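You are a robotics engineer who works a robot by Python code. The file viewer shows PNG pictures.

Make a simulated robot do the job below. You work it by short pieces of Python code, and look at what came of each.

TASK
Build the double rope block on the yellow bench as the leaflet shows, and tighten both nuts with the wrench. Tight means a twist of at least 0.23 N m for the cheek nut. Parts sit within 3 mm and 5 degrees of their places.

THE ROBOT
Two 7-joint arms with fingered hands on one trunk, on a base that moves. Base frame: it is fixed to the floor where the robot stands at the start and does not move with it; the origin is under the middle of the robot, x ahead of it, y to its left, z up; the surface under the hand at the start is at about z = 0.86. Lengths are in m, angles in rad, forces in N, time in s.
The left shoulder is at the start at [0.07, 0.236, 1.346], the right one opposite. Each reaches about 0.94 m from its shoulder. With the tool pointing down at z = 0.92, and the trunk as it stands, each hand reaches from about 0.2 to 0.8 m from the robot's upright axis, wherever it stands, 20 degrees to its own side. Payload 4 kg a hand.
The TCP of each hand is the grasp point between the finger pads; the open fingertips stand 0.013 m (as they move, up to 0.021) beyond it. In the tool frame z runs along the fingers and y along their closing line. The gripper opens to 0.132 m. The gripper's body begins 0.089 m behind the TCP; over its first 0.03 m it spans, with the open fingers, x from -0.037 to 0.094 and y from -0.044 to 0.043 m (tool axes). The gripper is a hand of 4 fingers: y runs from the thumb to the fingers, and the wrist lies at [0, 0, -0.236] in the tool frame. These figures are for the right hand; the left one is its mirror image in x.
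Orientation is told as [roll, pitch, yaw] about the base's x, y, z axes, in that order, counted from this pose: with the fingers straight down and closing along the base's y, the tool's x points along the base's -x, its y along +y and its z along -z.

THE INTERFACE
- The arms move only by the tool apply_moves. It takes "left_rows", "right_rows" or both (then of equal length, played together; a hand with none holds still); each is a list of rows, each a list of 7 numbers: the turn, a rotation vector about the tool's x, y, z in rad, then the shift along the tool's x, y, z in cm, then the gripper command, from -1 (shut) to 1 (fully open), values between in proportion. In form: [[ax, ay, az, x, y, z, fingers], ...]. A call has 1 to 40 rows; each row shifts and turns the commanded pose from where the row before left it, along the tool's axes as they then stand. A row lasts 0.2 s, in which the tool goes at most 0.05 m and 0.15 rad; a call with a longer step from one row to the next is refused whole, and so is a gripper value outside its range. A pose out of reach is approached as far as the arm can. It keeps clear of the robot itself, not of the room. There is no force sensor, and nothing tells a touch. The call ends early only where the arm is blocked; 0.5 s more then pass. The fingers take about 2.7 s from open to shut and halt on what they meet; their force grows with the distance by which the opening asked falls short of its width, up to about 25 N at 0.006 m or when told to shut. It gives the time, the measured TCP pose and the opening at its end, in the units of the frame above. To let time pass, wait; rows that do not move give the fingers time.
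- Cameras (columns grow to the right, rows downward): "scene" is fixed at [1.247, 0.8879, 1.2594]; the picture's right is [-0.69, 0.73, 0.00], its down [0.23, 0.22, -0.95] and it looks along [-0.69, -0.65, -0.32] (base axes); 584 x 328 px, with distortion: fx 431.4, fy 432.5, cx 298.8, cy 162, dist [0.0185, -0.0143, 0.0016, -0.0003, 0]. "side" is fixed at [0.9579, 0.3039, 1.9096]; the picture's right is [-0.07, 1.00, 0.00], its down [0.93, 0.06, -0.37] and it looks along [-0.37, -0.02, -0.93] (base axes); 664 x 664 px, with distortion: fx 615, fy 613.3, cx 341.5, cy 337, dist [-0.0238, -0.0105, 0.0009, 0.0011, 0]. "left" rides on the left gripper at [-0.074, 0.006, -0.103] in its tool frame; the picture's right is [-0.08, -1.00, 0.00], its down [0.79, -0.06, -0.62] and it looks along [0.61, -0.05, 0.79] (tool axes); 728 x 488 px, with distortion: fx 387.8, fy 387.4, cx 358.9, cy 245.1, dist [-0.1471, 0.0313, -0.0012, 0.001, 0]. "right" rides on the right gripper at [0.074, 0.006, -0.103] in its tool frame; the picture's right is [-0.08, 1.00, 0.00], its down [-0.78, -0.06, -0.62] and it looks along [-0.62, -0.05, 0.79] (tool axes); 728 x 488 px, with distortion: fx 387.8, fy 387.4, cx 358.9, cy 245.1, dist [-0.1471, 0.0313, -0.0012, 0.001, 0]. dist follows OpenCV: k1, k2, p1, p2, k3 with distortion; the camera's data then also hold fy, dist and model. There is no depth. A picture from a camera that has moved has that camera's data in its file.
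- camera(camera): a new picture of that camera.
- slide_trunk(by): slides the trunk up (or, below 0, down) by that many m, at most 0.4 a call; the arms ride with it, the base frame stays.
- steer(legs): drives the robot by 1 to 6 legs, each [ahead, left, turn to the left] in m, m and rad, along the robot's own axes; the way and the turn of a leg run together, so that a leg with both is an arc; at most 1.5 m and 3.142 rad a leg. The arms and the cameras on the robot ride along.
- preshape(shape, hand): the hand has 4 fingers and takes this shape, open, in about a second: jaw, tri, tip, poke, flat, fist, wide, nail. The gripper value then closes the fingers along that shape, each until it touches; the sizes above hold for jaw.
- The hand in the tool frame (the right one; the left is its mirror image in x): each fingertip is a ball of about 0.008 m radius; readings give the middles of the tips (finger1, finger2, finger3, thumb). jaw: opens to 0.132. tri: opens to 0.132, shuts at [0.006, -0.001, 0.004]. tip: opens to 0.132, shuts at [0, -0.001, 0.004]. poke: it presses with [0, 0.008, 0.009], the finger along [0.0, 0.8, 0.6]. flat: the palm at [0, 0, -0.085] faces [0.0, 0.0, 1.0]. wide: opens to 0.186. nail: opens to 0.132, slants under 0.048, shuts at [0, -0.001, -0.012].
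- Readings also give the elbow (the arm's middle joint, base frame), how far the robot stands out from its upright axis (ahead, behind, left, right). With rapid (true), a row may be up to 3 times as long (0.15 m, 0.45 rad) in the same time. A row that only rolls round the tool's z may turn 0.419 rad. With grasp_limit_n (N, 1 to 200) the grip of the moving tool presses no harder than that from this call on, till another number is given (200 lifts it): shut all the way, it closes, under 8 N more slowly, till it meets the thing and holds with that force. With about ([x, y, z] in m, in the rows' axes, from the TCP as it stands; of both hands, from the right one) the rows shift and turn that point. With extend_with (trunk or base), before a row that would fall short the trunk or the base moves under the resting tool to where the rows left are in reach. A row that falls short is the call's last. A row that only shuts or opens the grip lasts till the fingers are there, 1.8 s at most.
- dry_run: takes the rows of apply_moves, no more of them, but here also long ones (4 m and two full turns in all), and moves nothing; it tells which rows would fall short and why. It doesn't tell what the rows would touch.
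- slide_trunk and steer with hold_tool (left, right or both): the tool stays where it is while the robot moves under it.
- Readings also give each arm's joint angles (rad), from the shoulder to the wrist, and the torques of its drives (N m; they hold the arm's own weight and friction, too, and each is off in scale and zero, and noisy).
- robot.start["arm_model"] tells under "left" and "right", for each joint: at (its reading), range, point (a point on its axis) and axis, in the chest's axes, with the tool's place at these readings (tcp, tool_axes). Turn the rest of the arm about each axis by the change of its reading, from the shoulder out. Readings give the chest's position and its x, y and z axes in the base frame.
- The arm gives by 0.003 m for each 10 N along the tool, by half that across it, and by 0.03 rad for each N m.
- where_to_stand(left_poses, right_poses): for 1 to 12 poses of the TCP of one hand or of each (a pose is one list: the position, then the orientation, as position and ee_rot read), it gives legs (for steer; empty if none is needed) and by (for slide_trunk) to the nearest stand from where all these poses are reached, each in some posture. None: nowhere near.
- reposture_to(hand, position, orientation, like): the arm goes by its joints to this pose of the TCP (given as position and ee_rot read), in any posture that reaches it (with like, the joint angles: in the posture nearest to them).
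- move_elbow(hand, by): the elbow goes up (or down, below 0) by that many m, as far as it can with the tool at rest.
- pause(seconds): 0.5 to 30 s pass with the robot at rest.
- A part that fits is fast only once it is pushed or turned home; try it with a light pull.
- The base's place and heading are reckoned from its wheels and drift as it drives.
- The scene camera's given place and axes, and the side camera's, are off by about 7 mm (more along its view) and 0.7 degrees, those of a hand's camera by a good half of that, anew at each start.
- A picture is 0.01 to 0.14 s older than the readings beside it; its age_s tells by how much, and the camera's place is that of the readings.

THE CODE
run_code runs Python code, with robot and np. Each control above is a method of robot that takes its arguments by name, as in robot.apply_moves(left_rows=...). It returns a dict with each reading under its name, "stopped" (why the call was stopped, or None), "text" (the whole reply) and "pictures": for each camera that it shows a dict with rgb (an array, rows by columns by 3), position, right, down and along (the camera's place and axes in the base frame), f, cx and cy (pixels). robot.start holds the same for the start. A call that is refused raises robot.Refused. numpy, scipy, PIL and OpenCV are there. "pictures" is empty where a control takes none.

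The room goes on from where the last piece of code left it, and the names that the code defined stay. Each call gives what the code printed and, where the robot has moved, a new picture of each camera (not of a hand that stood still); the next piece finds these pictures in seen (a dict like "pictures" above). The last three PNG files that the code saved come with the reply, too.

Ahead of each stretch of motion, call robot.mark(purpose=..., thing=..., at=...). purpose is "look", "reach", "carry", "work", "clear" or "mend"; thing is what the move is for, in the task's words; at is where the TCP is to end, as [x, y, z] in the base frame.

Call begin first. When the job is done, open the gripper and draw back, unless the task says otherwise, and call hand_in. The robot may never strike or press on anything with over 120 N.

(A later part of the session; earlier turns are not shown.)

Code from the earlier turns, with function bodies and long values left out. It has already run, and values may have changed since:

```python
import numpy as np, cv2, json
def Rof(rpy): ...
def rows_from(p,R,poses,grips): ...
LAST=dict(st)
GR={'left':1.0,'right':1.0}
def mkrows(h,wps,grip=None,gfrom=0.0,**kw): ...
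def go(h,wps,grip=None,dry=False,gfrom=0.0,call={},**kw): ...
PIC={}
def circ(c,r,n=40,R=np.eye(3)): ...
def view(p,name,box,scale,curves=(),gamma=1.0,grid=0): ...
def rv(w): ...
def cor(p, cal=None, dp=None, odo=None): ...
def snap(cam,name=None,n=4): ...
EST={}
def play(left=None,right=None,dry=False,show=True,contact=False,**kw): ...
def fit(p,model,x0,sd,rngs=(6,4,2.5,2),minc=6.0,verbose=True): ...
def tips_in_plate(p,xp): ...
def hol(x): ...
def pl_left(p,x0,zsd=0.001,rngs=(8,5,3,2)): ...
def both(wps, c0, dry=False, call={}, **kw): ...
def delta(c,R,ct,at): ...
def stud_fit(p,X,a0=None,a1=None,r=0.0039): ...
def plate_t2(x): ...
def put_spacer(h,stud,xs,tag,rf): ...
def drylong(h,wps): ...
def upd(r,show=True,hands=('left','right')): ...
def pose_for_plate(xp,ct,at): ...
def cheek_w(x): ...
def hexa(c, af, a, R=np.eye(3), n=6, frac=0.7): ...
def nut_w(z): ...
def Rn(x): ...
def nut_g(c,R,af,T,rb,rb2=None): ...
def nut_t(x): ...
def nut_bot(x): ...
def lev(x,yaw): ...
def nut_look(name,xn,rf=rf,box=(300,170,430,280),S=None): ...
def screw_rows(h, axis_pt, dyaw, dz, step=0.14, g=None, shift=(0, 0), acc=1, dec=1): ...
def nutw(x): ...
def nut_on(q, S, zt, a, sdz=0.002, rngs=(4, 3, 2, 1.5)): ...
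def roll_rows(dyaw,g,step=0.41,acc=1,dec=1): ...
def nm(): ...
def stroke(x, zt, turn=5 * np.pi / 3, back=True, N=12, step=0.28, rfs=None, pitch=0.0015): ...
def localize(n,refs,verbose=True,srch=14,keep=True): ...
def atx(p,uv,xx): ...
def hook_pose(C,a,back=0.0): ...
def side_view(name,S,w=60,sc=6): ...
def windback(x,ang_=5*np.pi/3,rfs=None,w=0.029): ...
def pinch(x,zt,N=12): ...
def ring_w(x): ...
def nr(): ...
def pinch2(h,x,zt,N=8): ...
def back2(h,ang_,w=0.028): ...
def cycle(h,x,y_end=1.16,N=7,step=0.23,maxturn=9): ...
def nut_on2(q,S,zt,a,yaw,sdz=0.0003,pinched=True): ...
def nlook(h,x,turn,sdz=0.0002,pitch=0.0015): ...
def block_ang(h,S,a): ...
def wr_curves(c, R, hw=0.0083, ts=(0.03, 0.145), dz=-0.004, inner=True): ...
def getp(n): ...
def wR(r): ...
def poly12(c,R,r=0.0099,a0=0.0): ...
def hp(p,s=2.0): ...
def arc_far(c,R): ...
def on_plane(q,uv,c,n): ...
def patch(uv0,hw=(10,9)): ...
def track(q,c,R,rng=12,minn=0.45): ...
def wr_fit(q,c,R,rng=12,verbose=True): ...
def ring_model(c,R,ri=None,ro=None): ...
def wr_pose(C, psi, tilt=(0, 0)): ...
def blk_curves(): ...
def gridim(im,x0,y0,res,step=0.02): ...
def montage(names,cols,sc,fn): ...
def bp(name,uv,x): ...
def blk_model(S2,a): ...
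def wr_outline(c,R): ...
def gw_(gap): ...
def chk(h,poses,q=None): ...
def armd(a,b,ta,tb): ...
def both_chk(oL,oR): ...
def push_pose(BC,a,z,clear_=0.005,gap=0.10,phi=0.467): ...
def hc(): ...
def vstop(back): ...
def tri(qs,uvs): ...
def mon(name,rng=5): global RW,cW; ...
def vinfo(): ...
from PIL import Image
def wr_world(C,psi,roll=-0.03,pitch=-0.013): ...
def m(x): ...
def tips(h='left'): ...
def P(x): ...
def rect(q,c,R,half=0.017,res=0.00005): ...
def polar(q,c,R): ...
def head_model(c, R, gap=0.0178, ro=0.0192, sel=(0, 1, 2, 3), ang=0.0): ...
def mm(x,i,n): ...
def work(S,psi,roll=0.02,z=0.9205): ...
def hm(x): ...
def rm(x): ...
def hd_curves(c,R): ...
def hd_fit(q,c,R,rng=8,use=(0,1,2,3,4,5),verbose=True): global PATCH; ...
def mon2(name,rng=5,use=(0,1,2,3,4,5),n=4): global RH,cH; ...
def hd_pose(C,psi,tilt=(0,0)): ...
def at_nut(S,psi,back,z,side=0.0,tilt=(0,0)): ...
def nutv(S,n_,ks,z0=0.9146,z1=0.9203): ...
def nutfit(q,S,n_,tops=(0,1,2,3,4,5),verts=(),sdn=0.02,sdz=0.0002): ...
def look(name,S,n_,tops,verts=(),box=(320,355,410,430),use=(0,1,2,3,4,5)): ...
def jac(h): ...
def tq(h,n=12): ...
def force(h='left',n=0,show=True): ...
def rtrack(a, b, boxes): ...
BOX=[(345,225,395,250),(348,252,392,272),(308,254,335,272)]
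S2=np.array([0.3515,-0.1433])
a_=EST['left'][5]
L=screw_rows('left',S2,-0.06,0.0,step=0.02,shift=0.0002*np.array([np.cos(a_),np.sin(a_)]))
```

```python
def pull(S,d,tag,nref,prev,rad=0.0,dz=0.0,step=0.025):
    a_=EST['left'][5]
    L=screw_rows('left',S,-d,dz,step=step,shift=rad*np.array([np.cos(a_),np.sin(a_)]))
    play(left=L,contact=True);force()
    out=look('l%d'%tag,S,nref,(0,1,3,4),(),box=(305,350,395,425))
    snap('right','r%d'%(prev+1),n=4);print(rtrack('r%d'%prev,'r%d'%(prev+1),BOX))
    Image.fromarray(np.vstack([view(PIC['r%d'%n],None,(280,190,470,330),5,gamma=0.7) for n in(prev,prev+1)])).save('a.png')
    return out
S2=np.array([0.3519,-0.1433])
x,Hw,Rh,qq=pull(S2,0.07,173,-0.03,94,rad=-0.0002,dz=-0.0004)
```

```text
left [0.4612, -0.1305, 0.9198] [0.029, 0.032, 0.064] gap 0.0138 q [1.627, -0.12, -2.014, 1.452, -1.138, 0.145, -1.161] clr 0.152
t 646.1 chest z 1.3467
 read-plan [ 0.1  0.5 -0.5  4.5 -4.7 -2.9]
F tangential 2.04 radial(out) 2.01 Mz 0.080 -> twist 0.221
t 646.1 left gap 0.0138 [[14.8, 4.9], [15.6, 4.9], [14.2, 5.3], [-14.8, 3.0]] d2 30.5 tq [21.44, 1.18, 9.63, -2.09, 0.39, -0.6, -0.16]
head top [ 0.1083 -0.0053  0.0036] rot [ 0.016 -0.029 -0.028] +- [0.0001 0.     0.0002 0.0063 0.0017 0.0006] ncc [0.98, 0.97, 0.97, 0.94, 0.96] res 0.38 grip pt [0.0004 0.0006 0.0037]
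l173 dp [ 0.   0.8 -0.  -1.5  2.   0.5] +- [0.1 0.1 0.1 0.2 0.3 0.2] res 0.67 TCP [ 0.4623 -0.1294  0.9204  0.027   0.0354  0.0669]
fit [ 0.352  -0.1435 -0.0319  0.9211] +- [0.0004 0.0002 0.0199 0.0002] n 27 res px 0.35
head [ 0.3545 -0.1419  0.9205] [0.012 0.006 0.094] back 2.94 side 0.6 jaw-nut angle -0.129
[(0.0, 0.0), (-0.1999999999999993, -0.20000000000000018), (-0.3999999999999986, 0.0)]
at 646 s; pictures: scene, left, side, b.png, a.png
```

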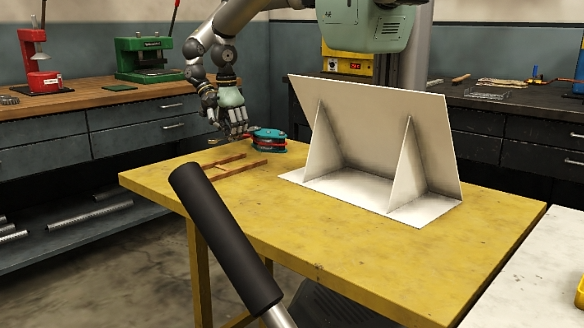

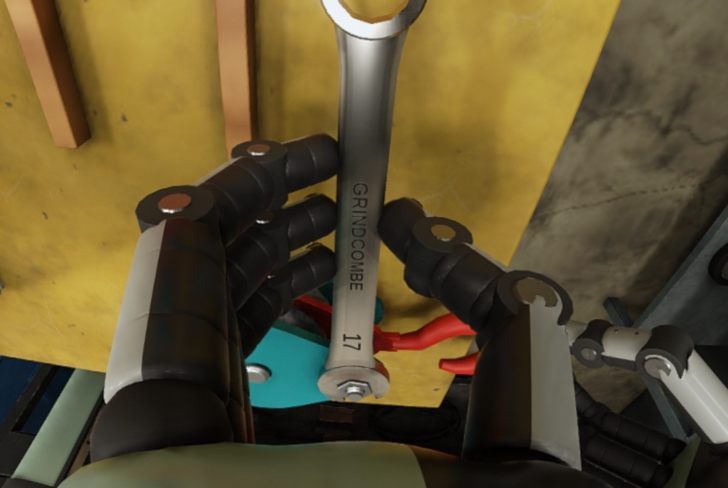

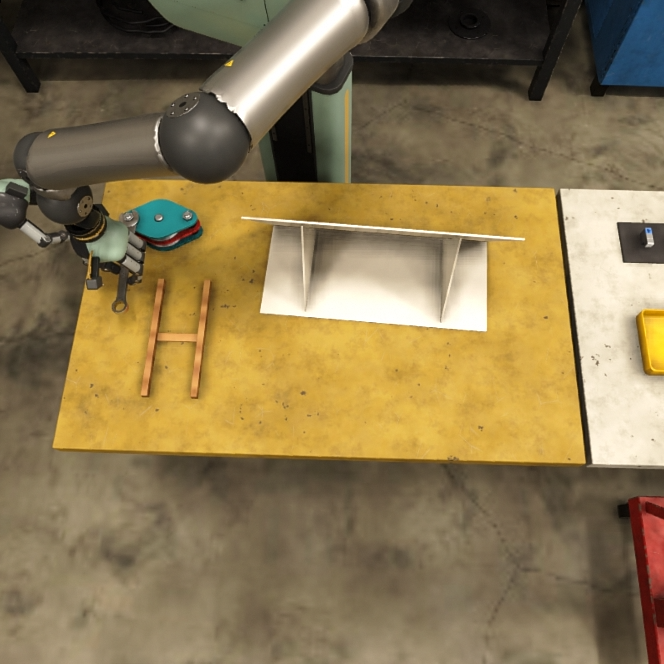

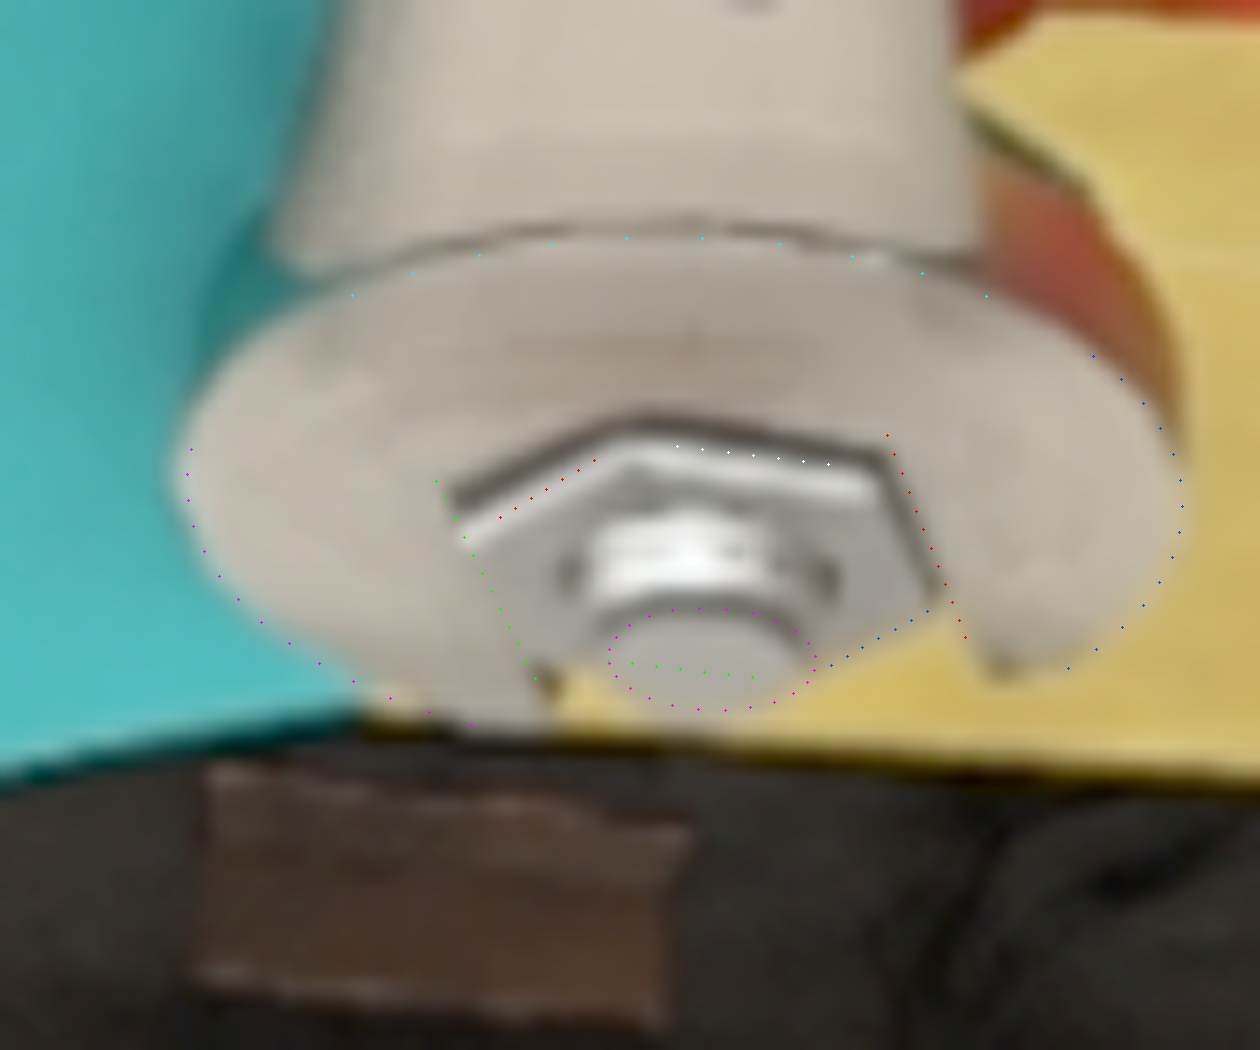

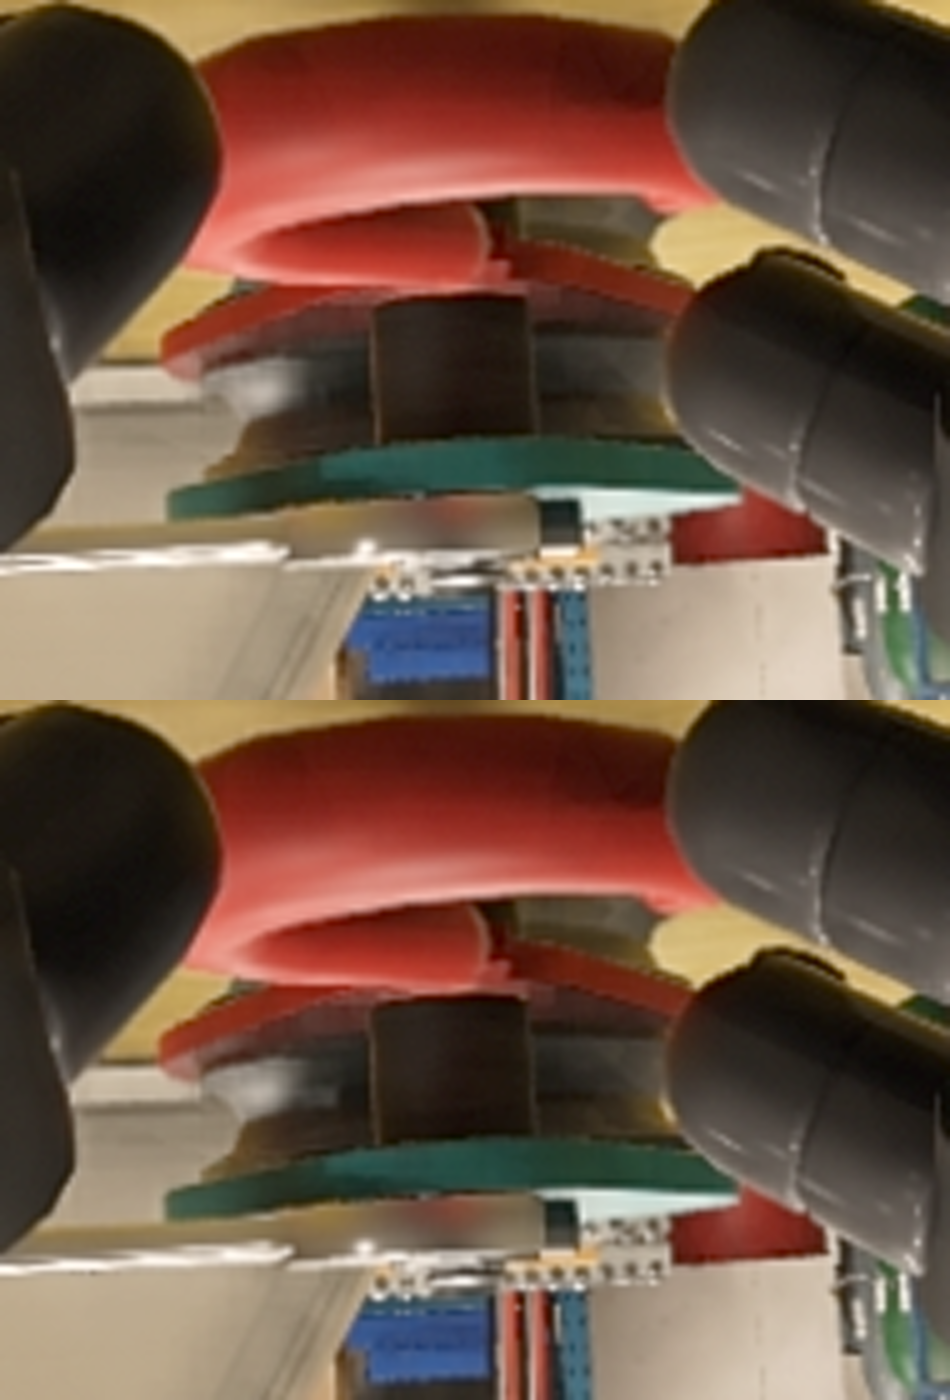

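```python
S2=np.array([0.3521,-0.1434])
x,Hw,Rh,qq=pull(S2,0.18,174,-0.21,95,rad=-0.0003,dz=-0.0004,step=0.04)
```

```text
left [0.4621, -0.1514, 0.9209] [0.028, 0.037, -0.117] gap 0.0138 q [1.642, -0.197, -2.049, 1.36, -1.121, 0.208, -1.347] clr 0.163
t 647.9 chest z 1.347
 read-plan [ 0.5 -0.9  0.1  1.   1.6 -1.3]
F tangential 0.52 radial(out) 1.66 Mz -0.020 -> twist 0.056
t 647.9 left gap 0.0138 [[14.8, 4.9], [15.6, 4.9], [14.5, 4.8], [-16.0, 3.3]] d2 31.6 tq [19.8, 2.1, 8.49, -1.28, 0.1, -0.38, -0.06]
head top [ 0.1083 -0.0053  0.0049] rot [ 0.019 -0.043 -0.025] +- [0.0001 0.     0.0002 0.0059 0.0015 0.0006] ncc [0.98, 0.97, 0.96, 0.96, 0.96] res 0.4 grip pt [0.0004 0.0003 0.0035]
l174 dp [ 0.1 -0.5 -0.1  0.2  1.5  0.5] +- [0.1 0.1 0.1 0.2 0.3 0.2] res 0.6 TCP [ 0.4631 -0.1506  0.9211  0.0287  0.0387 -0.1146]
fit [ 0.3521 -0.1436 -0.2164  0.9211] +- [0.0004 0.0002 0.0225 0.0002] n 28 res px 0.26
head [ 0.3548 -0.1434  0.9202] [ 0.01  -0.005 -0.091] back 2.63 side -0.28 jaw-nut angle -0.129
[(3.3999999999999986, -0.40000000000000036), (0.3999999999999986, -0.5999999999999996), (-3.6000000000000014, 0.0)]
at 648 s; pictures: scene, left, side, b.png, a.png
```

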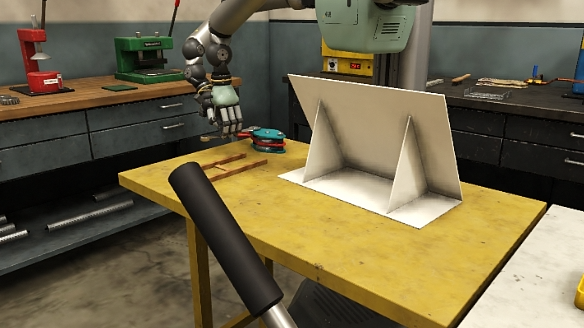

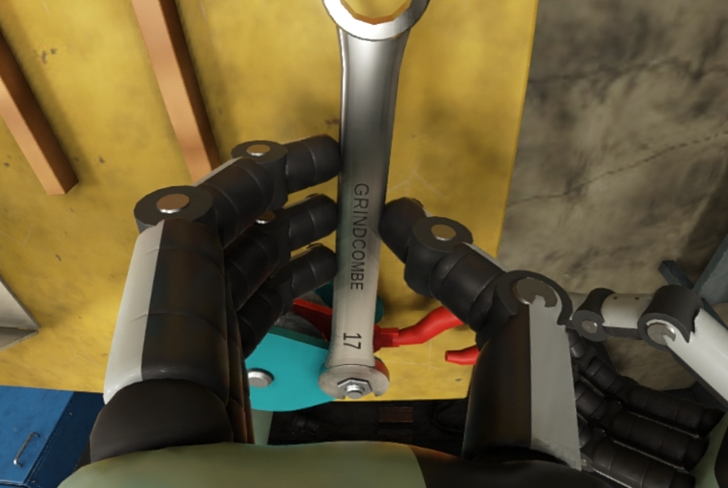

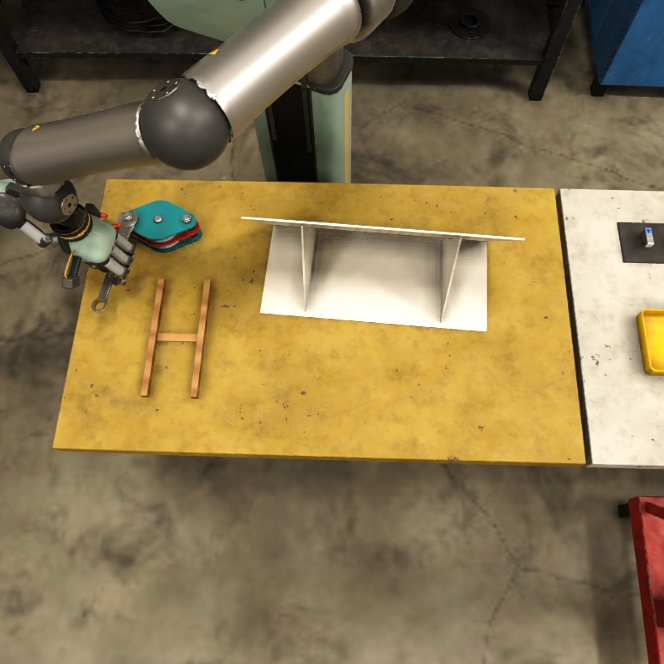

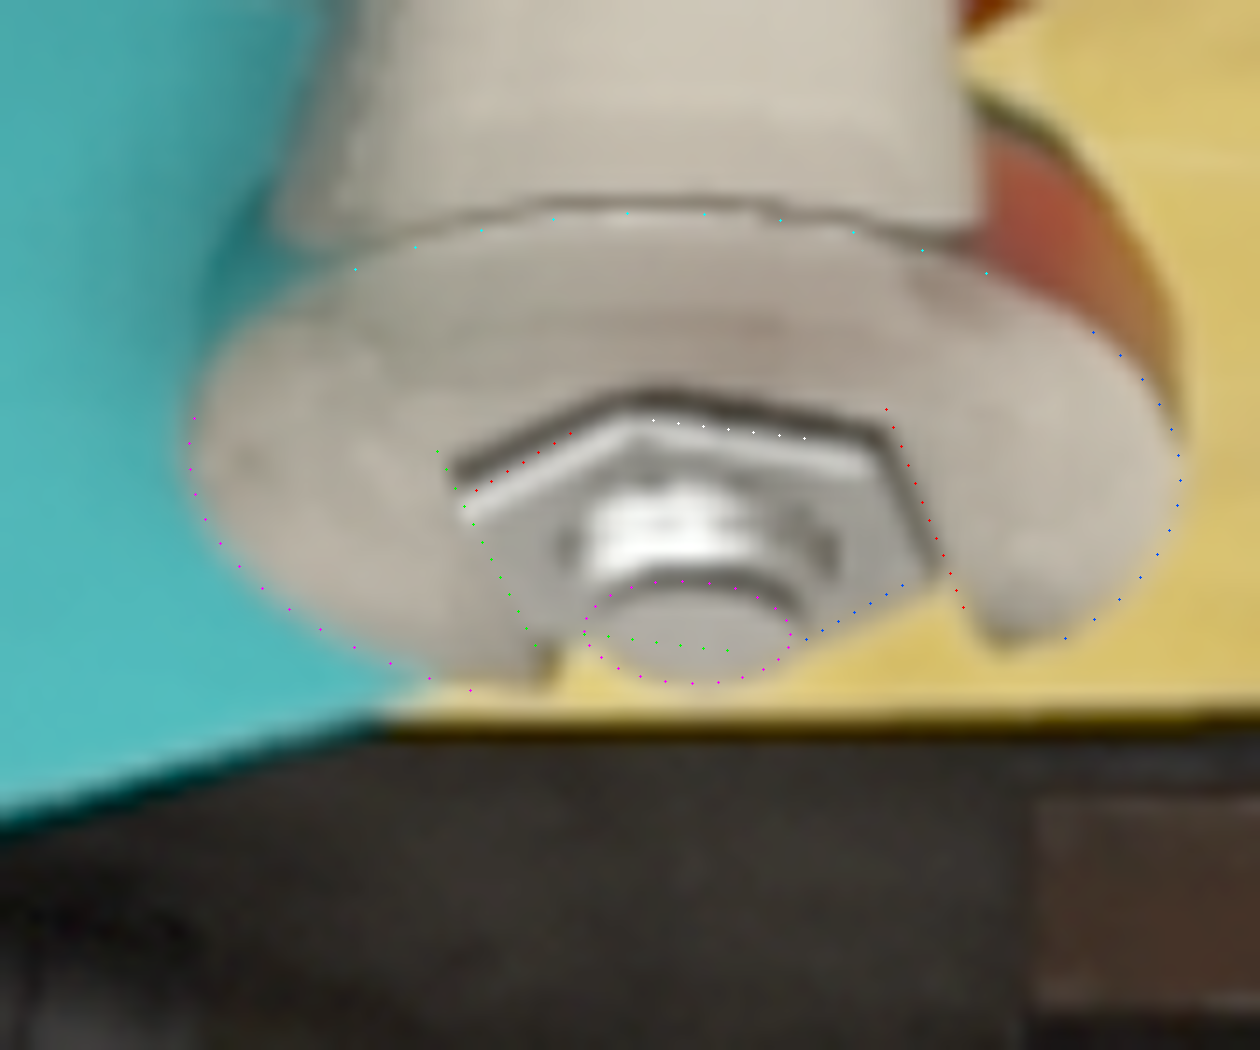

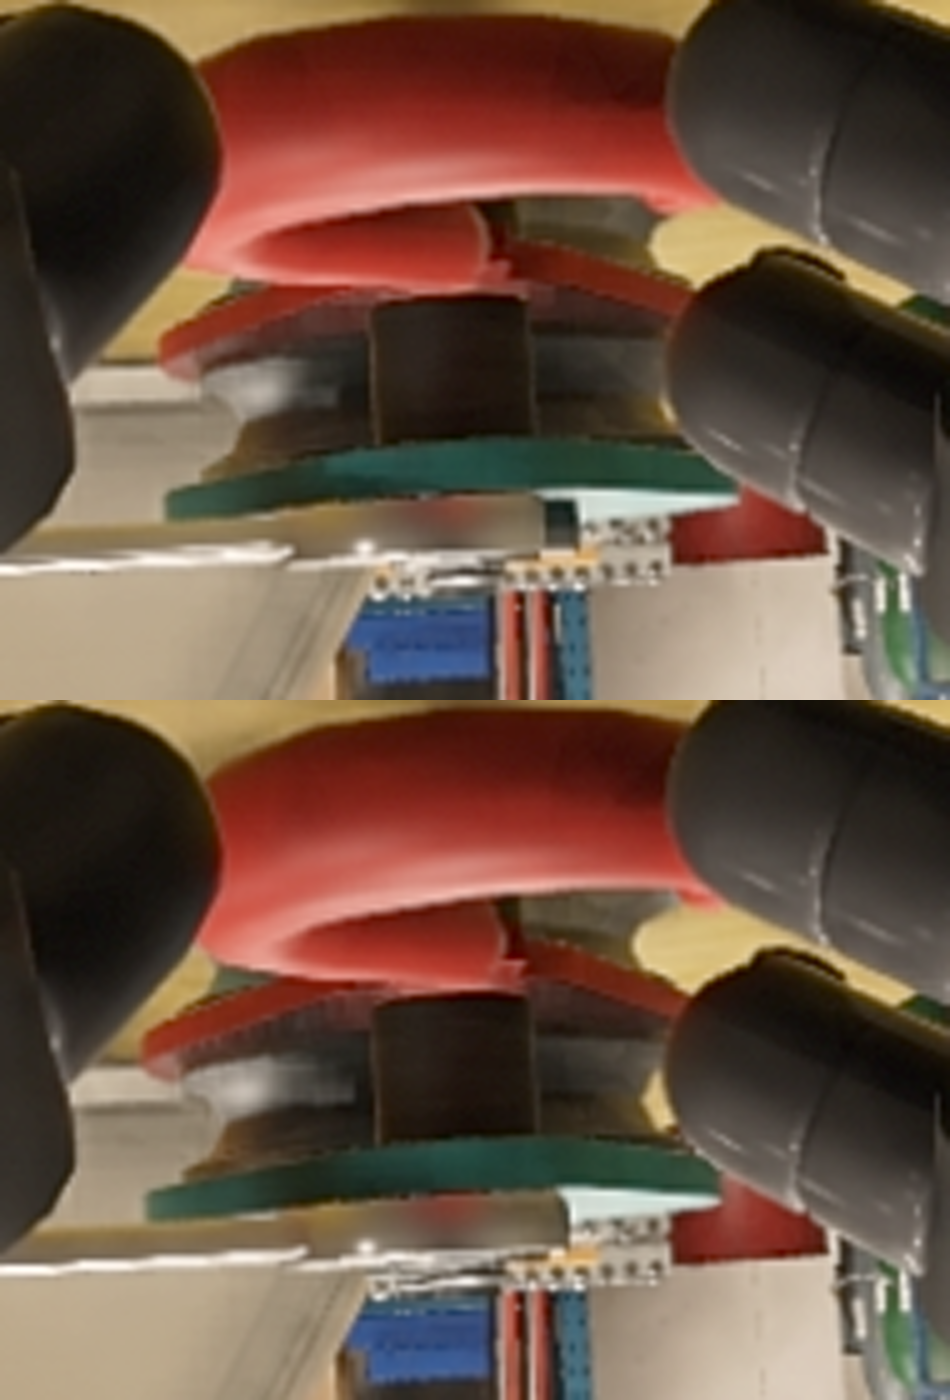

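```python
S2=np.array([0.3521,-0.1438])
t1=at_nut(S2,-0.091+0.045,0.0026,0.9222,tilt=(0,0));t2=at_nut(S2,-0.091-0.005,0.0026,0.9222,tilt=(0,0))
e=EST['left'].copy();t0=at_nut(S2,-0.091+0.04,0.0026,0.9204)
print(e,t0,t1,t2)
r=go('left',[t0,t1,t2],v=0.002,w=0.025,acc=0,dec=1,rnd=0.0005);force()
x,Hw,Rh,qq=look('l175',S2,-0.22,(0,1,3,4),(),box=(305,350,395,425))
snap('right','r97',n=4);print(rtrack('r96','r97',BOX))
Image.fromarray(np.vstack([view(PIC[n],None,(300,265,420,325),10,gamma=0.7) for n in('r96','r97')])).save('a.png')
```

```text
[ 0.4631 -0.1506  0.9211  0.0287  0.0387 -0.1146] [ 0.4631 -0.1462  0.9207  0.0188  0.0431 -0.0752] [ 0.4632 -0.1456  0.9225  0.0188  0.0431 -0.0702] [ 0.4629 -0.1512  0.9225  0.0188  0.0431 -0.1202]
left [0.4616, -0.1515, 0.9219] [0.017, 0.045, -0.119] gap 0.0137 q [1.642, -0.183, -2.042, 1.372, -1.112, 0.204, -1.351] clr 0.162
t 649.6 chest z 1.347
 read-plan [-0.1  0.7 -0.6 -1.8  1.9  3.8]
F tangential 0.03 radial(out) -0.01 Mz 0.060 -> twist 0.003
t 649.6 left gap 0.0137 [[14.8, 4.9], [15.6, 4.9], [14.5, 4.8], [-16.0, 3.3]] d2 31.6 tq [19.77, 1.13, 8.16, -1.48, 0.07, 0.03, -0.14]
head top [ 0.1082 -0.0061  0.0064] rot [ 0.005 -0.055 -0.031] +- [0.0001 0.     0.0002 0.0061 0.0016 0.0007] ncc [0.98, 0.97, 0.96, 0.95, 0.96] res 0.33 grip pt [0.0003 0.0002 0.0037]
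l175 dp [ 0.5  0.6 -0.9 -0.4  1.8  1.2] +- [0.1 0.1 0.1 0.2 0.3 0.2] res 0.56 TCP [ 0.463  -0.15    0.9219  0.0168  0.0469 -0.1156]
fit [ 0.3521 -0.1438 -0.2274  0.9211] +- [0.0004 0.0002 0.0236 0.0002] n 28 res px 0.29
head [ 0.3547 -0.1434  0.9205] [ 0.013 -0.009 -0.086] back 2.66 side -0.12 jaw-nut angle -0.113
[(0.0, 0.20000000000000018), (0.0, 0.20000000000000018), (0.1999999999999993, 0.0)]
at 650 s; pictures: scene, side, b.png, a.png
```

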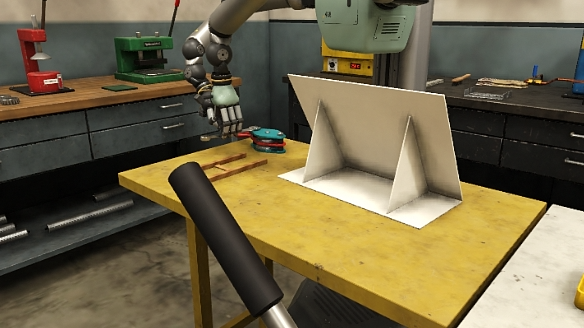

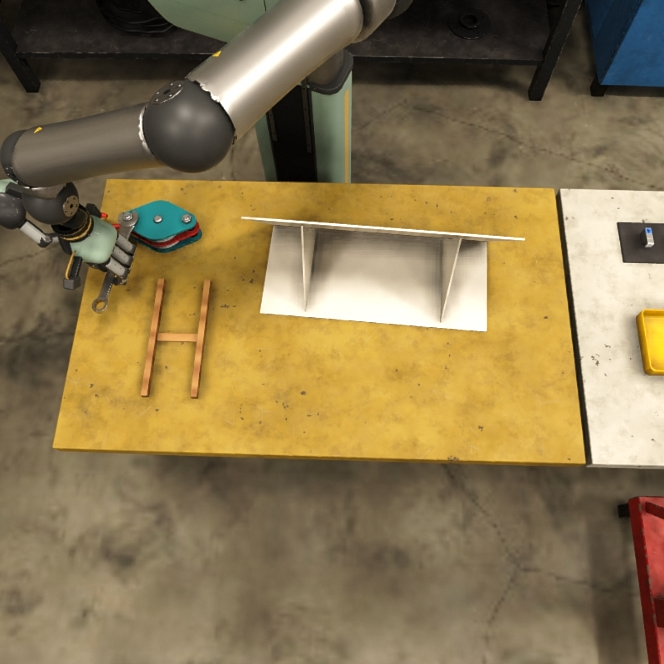

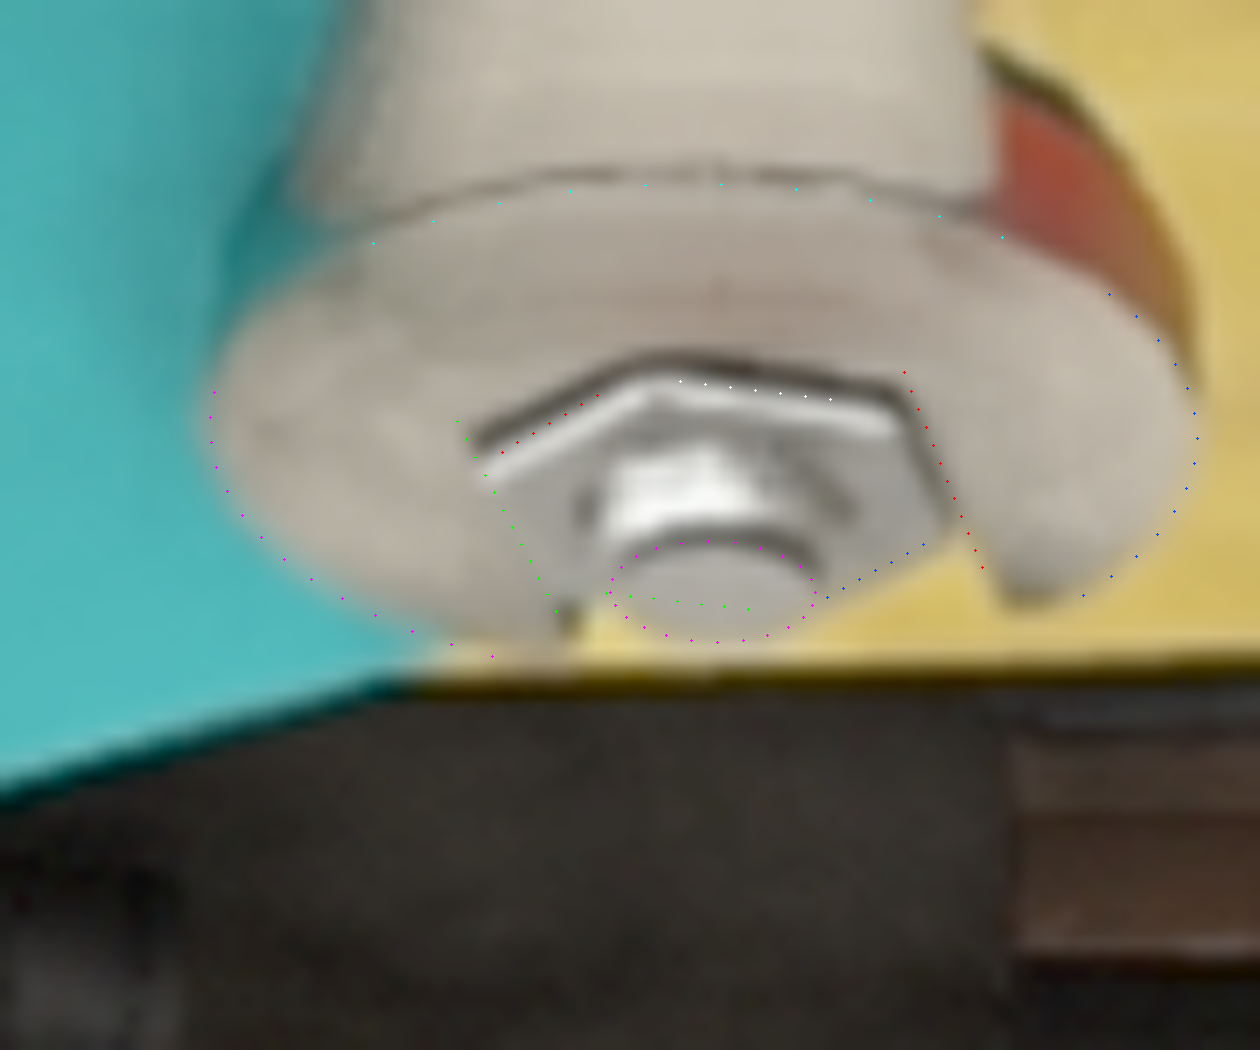

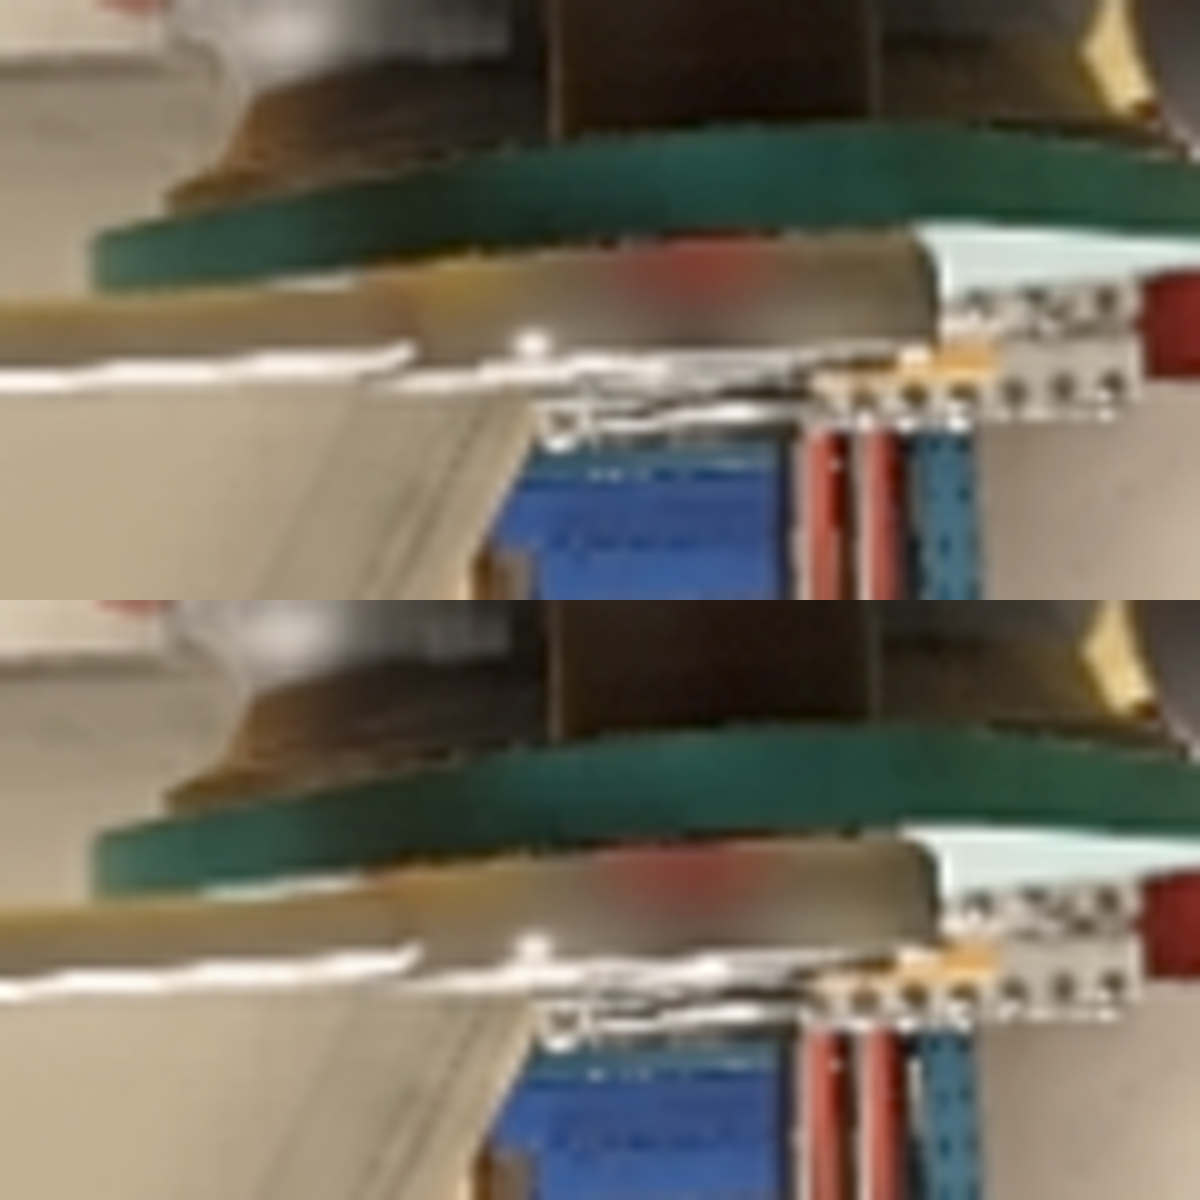

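```python
t1=at_nut(S2,-0.086,0.0026,0.9222,tilt=(0.008,0));t1[2]-=0.0008;t1[4]+=0.008
L=mkrows('left',[t1],v=0.002,w=0.02,acc=0,dec=0)
r=play(left=L,contact=True,show=False);force()
for i in range(7):
    L=screw_rows('left',S2,-0.008,0,step=0.008,acc=0,dec=0)
    r=play(left=L,contact=True,show=False);print(i,len(L),LAST['t'],LAST['left_position'],end=' ');force()
x,Hw,Rh,qq=look('l176',S2,-0.26,(0,1,3,4),(),box=(305,350,395,425))
snap('right','r98',n=4);print(rtrack('r97','r98',BOX))
Image.fromarray(np.vstack([view(PIC[n],None,(300,265,420,325),10,gamma=0.7) for n in('r97','r98')])).save('a.png')
```

```text
F tangential 1.06 radial(out) -0.28 Mz 0.070 -> twist 0.115
0 1 650.8 [0.462, -0.153, 0.9224] F tangential 0.96 radial(out) 0.49 Mz 0.070 -> twist 0.104
1 1 651.2 [0.463, -0.1525, 0.9234] F tangential 0.41 radial(out) 0.70 Mz 0.060 -> twist 0.044
2 1 651.7 [0.4623, -0.1531, 0.9227] F tangential 0.70 radial(out) 0.38 Mz 0.060 -> twist 0.076
3 1 652.0 [0.4624, -0.1536, 0.9223] F tangential 1.64 radial(out) 1.21 Mz 0.020 -> twist 0.177
4 1 652.5 [0.4624, -0.156, 0.9238] F tangential 0.97 radial(out) 1.60 Mz 0.100 -> twist 0.104
5 1 653.0 [0.4624, -0.1571, 0.9232] F tangential 1.59 radial(out) 2.66 Mz 0.070 -> twist 0.172
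6 1 653.4 [0.4618, -0.1587, 0.9224] F tangential 1.78 radial(out) 2.55 Mz 0.080 -> twist 0.193
t 653.4 left gap 0.0138 [[14.8, 4.9], [15.6, 4.9], [14.5, 4.8], [-16.0, 3.3]] d2 31.6 tq [21.13, 1.74, 8.6, -2.66, 0.48, -0.63, -0.16]
head top [ 0.1084 -0.0066  0.0078] rot [-0.003 -0.067 -0.037] +- [0.0001 0.     0.0002 0.0062 0.0016 0.0007] ncc [0.98, 0.96, 0.96, 0.96, 0.97] res 0.13 grip pt [0.0007 0.0004 0.0037]
l176 dp [-0.2  0.6 -0.4 -1.4  1.3  0.2] +- [0.1 0.1 0.1 0.2 0.3 0.2] res 0.6 TCP [ 0.4628 -0.1567  0.9221  0.0097  0.0584 -0.1789]
fit [ 0.3518 -0.1438 -0.2633  0.9211] +- [0.0004 0.0002 0.0202 0.0002] n 26 res px 0.24
head [ 0.3546 -0.1438  0.9206] [ 0.013 -0.009 -0.143] back 2.84 side -0.27 jaw-nut angle -0.134
[(0.1999999999999993, -0.40000000000000036), (0.0, -0.20000000000000018), (-0.3999999999999986, 0.0)]
at 653 s; pictures: scene, left, side, b.png, a.png
```

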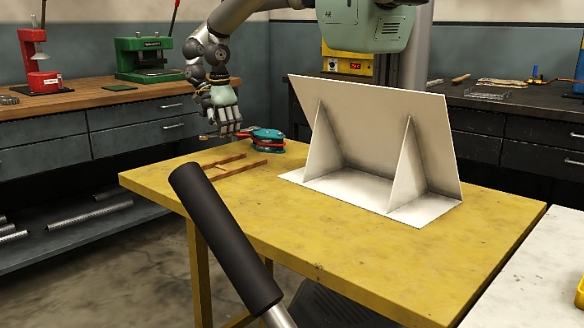

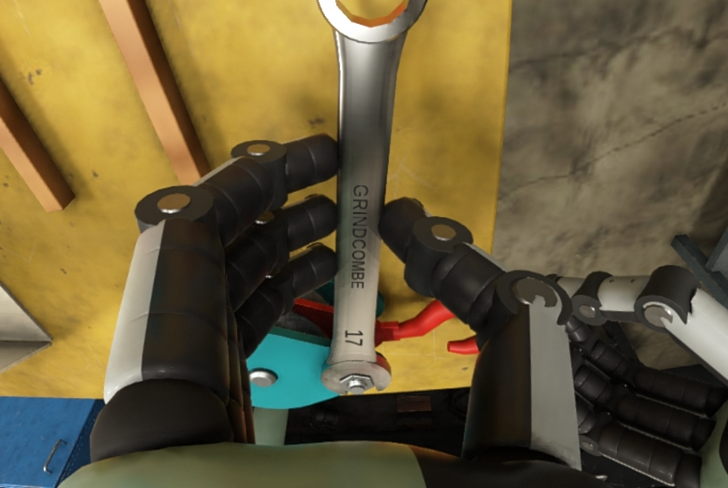

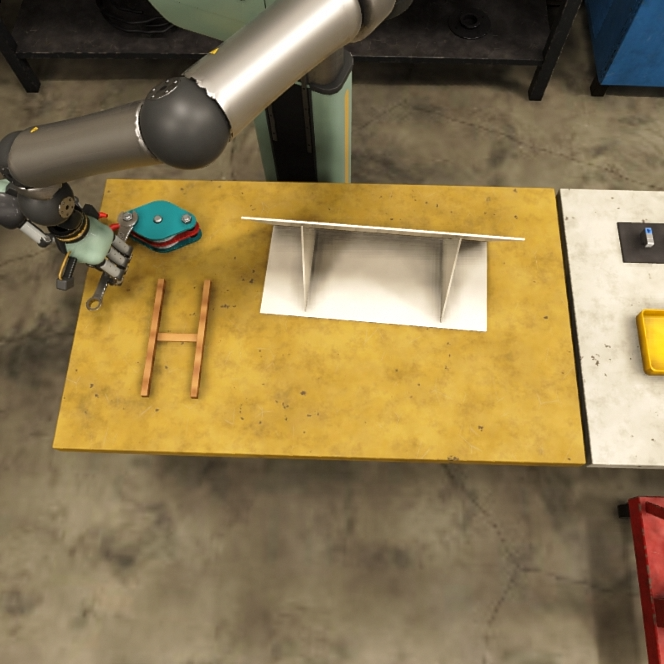

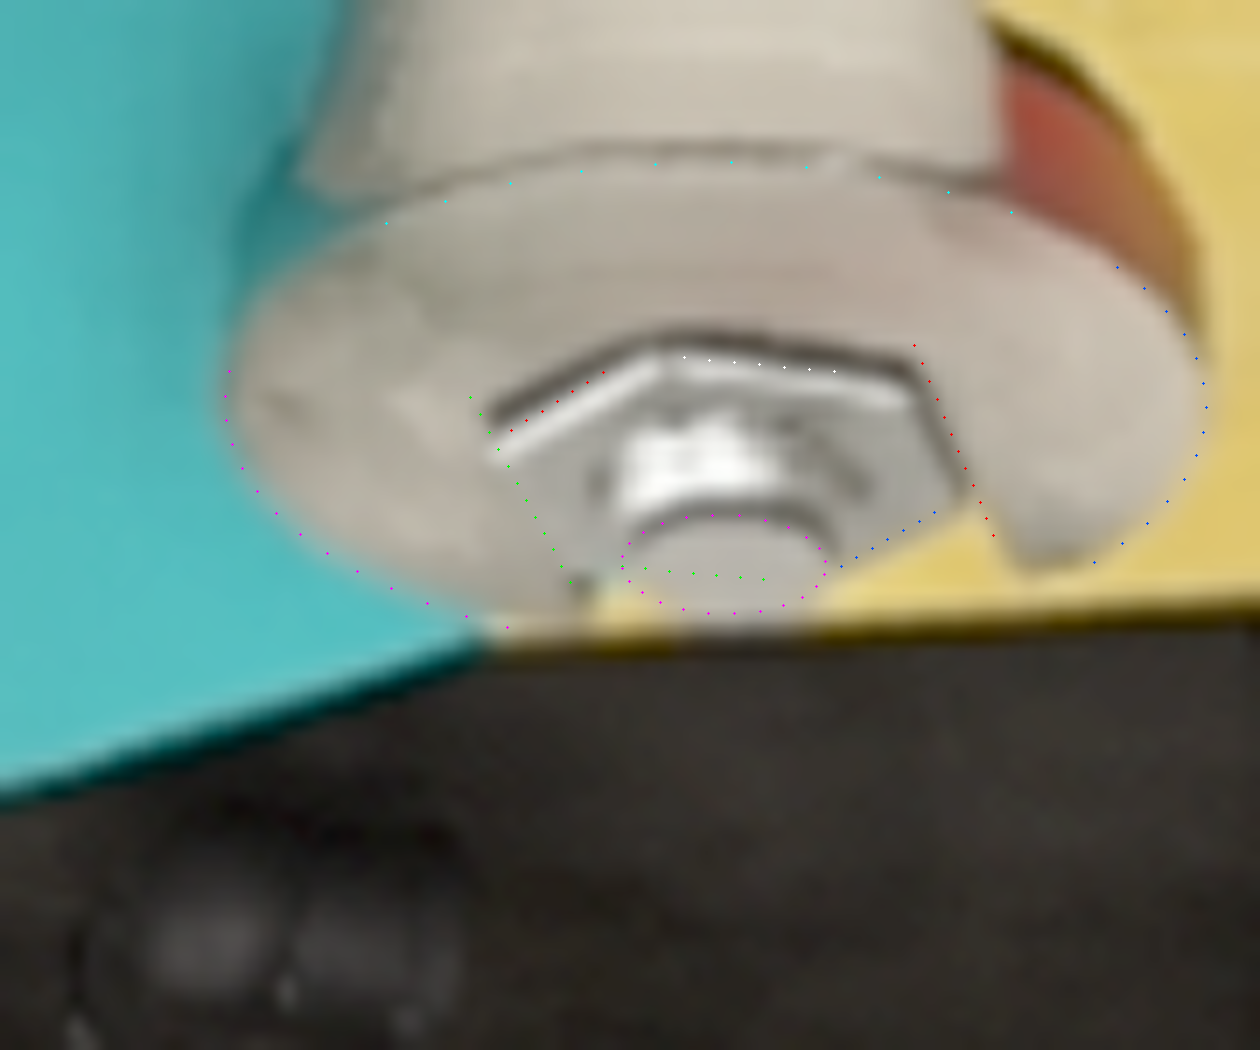

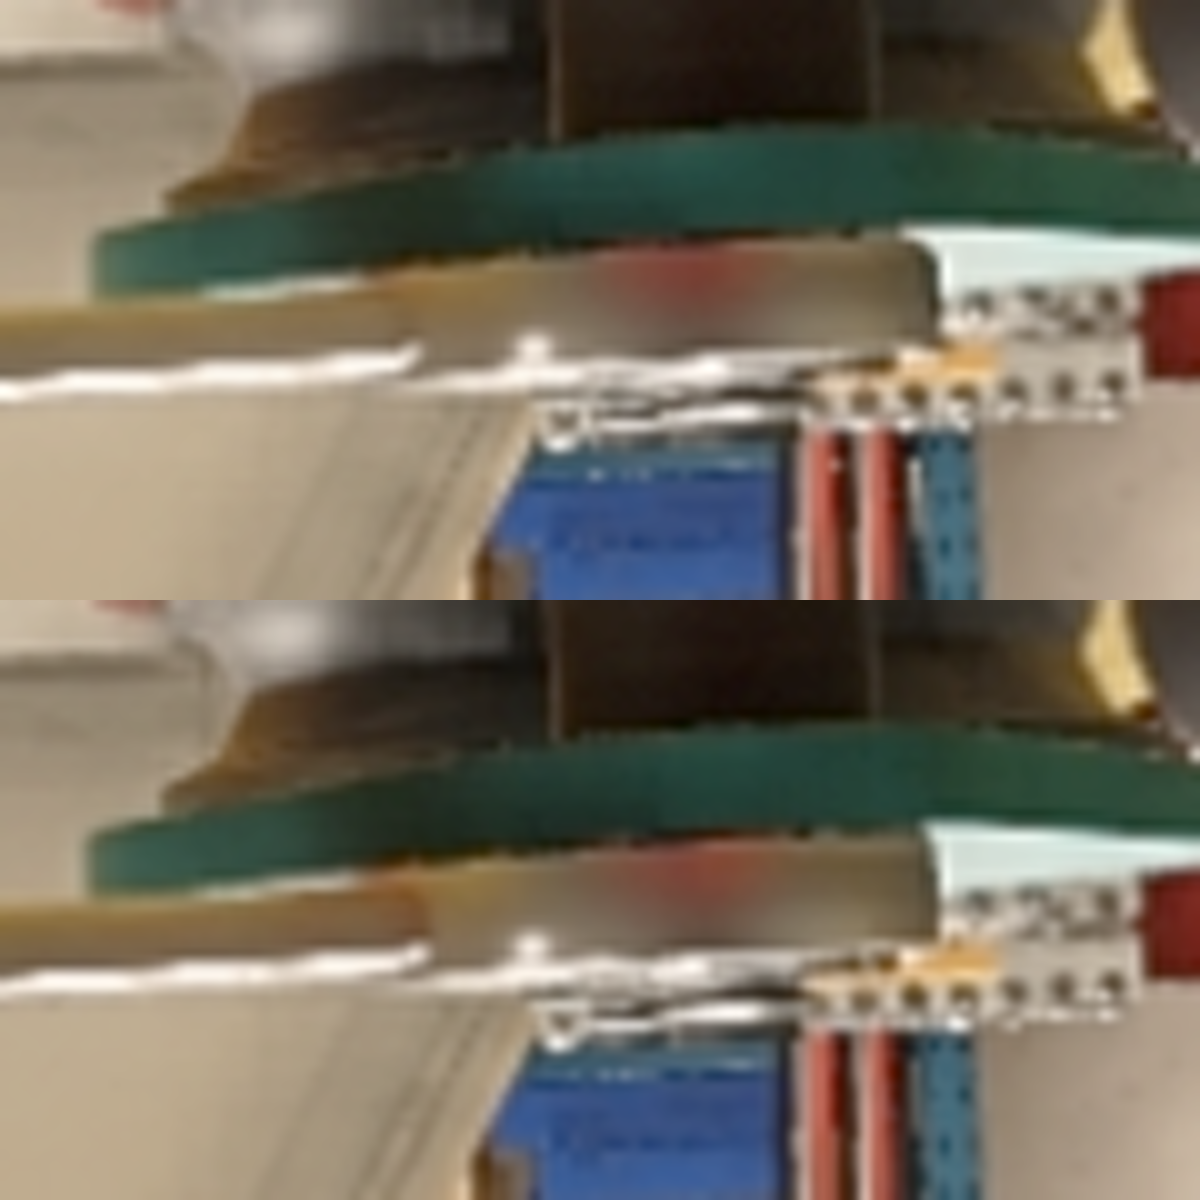

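```python
def arc_rows(S,dpsi,n,rad=0.0,dz=0.0,dpitch=0.0,droll=0.0,acc=1):
    e=EST['left'];k=np.arange(n);sp=np.minimum(1,np.minimum((k+1)/(acc+1),(n-k)/(acc+1)));u=np.cumsum(sp)/sp.sum();ps=[]
    for s in u:
        d=rv([0,0,dpsi*s])[:2,:2]@(e[:2]-S);d*=1+rad*s/np.linalg.norm(d)
        ps.append((np.r_[S+d,e[2]+dz*s],Rof(e[3:]+np.array([droll,dpitch,dpsi])*s)))
    return rows_from(e[:3],Rof(e[3:]),ps,[GR['left']]*n)
def axle(qq,S,a):
    c=S+0.056*np.array([np.cos(a),np.sin(a)])
    x=fit(qq,lambda x:[circ([x[0],x[1],0.9164],x[2],30)],[c[0],c[1],0.0055],[.002,.002,.0005],rngs=(5,3,2),minc=4,verbose=False)
    print('axle',x.round(4),'block angle',round(np.arctan2(*(x[:2]-S)[::-1]),4));return x
for n,a in(('l166',1.69),('l170',1.69),('l171',1.67),('l173',1.665),('l174',1.625),('l176',1.62)): axle(cor(PIC[n]),np.array([0.3517,-0.1432]),a)
S2=np.array([0.3519,-0.1438])
r=play(left=arc_rows(S2,-0.21,9,rad=-0.0004,dz=-0.001,dpitch=-0.035,droll=0.012),contact=True);force()
x,Hw,Rh,qq=look('l177',S2,-0.47,(0,1,3,4),(),box=(305,350,395,425));axle(qq,x[:2],1.60)
snap('right','r99',n=4);print(rtrack('r98','r99',BOX))
Image.fromarray(np.vstack([view(PIC[n],None,(280,190,470,330),5,gamma=0.7) for n in('r98','r99')])).save('a.png')
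```

```text
axle [ 0.3438 -0.0876  0.0062] block angle 1.712
axle [ 0.3434 -0.0874  0.0055] block angle 1.7193
axle [ 0.3443 -0.0869  0.006 ] block angle 1.7006
axle [ 0.3448 -0.0868  0.006 ] block angle 1.6925
axle [ 0.348  -0.0873  0.006 ] block angle 1.6373
axle [ 0.3488 -0.0868  0.0068] block angle 1.6219
left [0.4572, -0.1793, 0.9228] [0.022, 0.022, -0.385] gap 0.0139 q [1.651, -0.283, -2.059, 1.271, -1.119, 0.237, -1.611] clr 0.168
t 655.6 chest z 1.3424
 read-plan [ 1.2  1.2  1.7  0.3 -1.4  6.6]
F tangential 1.42 radial(out) 2.52 Mz 0.080 -> twist 0.153
t 655.6 left gap 0.0139 [[16.6, 4.9], [15.6, 4.9], [14.5, 4.8], [-14.6, 3.1]] d2 30.3 tq [20.48, 1.82, 8.44, -2.34, 0.53, -0.55, -0.16]
head top [ 0.1082 -0.0102  0.0034] rot [ 0.019 -0.029 -0.072] +- [0.0001 0.     0.0002 0.0059 0.0017 0.0006] ncc [0.97, 0.96, 0.96, 0.97, 0.96] res 0.29 grip pt [0.0006 0.0005 0.0036]
l177 dp [-0.4 -0.1 -1.3 -1.9  1.5  0.5] +- [0.1 0.1 0.1 0.2 0.3 0.2] res 0.45 TCP [ 0.4578 -0.1785  0.9216  0.0196  0.0231 -0.3827]
fit [ 0.3514 -0.1447 -0.4716  0.9211] +- [0.0004 0.0003 0.0199 0.0002] n 25 res px 0.35
head [ 0.3536 -0.1474  0.9205] [ 0.001 -0.007 -0.311] back 2.29 side -2.66 jaw-nut angle -0.094
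axle [ 0.3449 -0.0886  0.0055] block angle 1.686
[(7.0, -0.20000000000000018), (-2.8000000000000007, -1.4), (-9.6, -0.5999999999999996)]
at 656 s; pictures: scene, left, side, b.png, a.png
```

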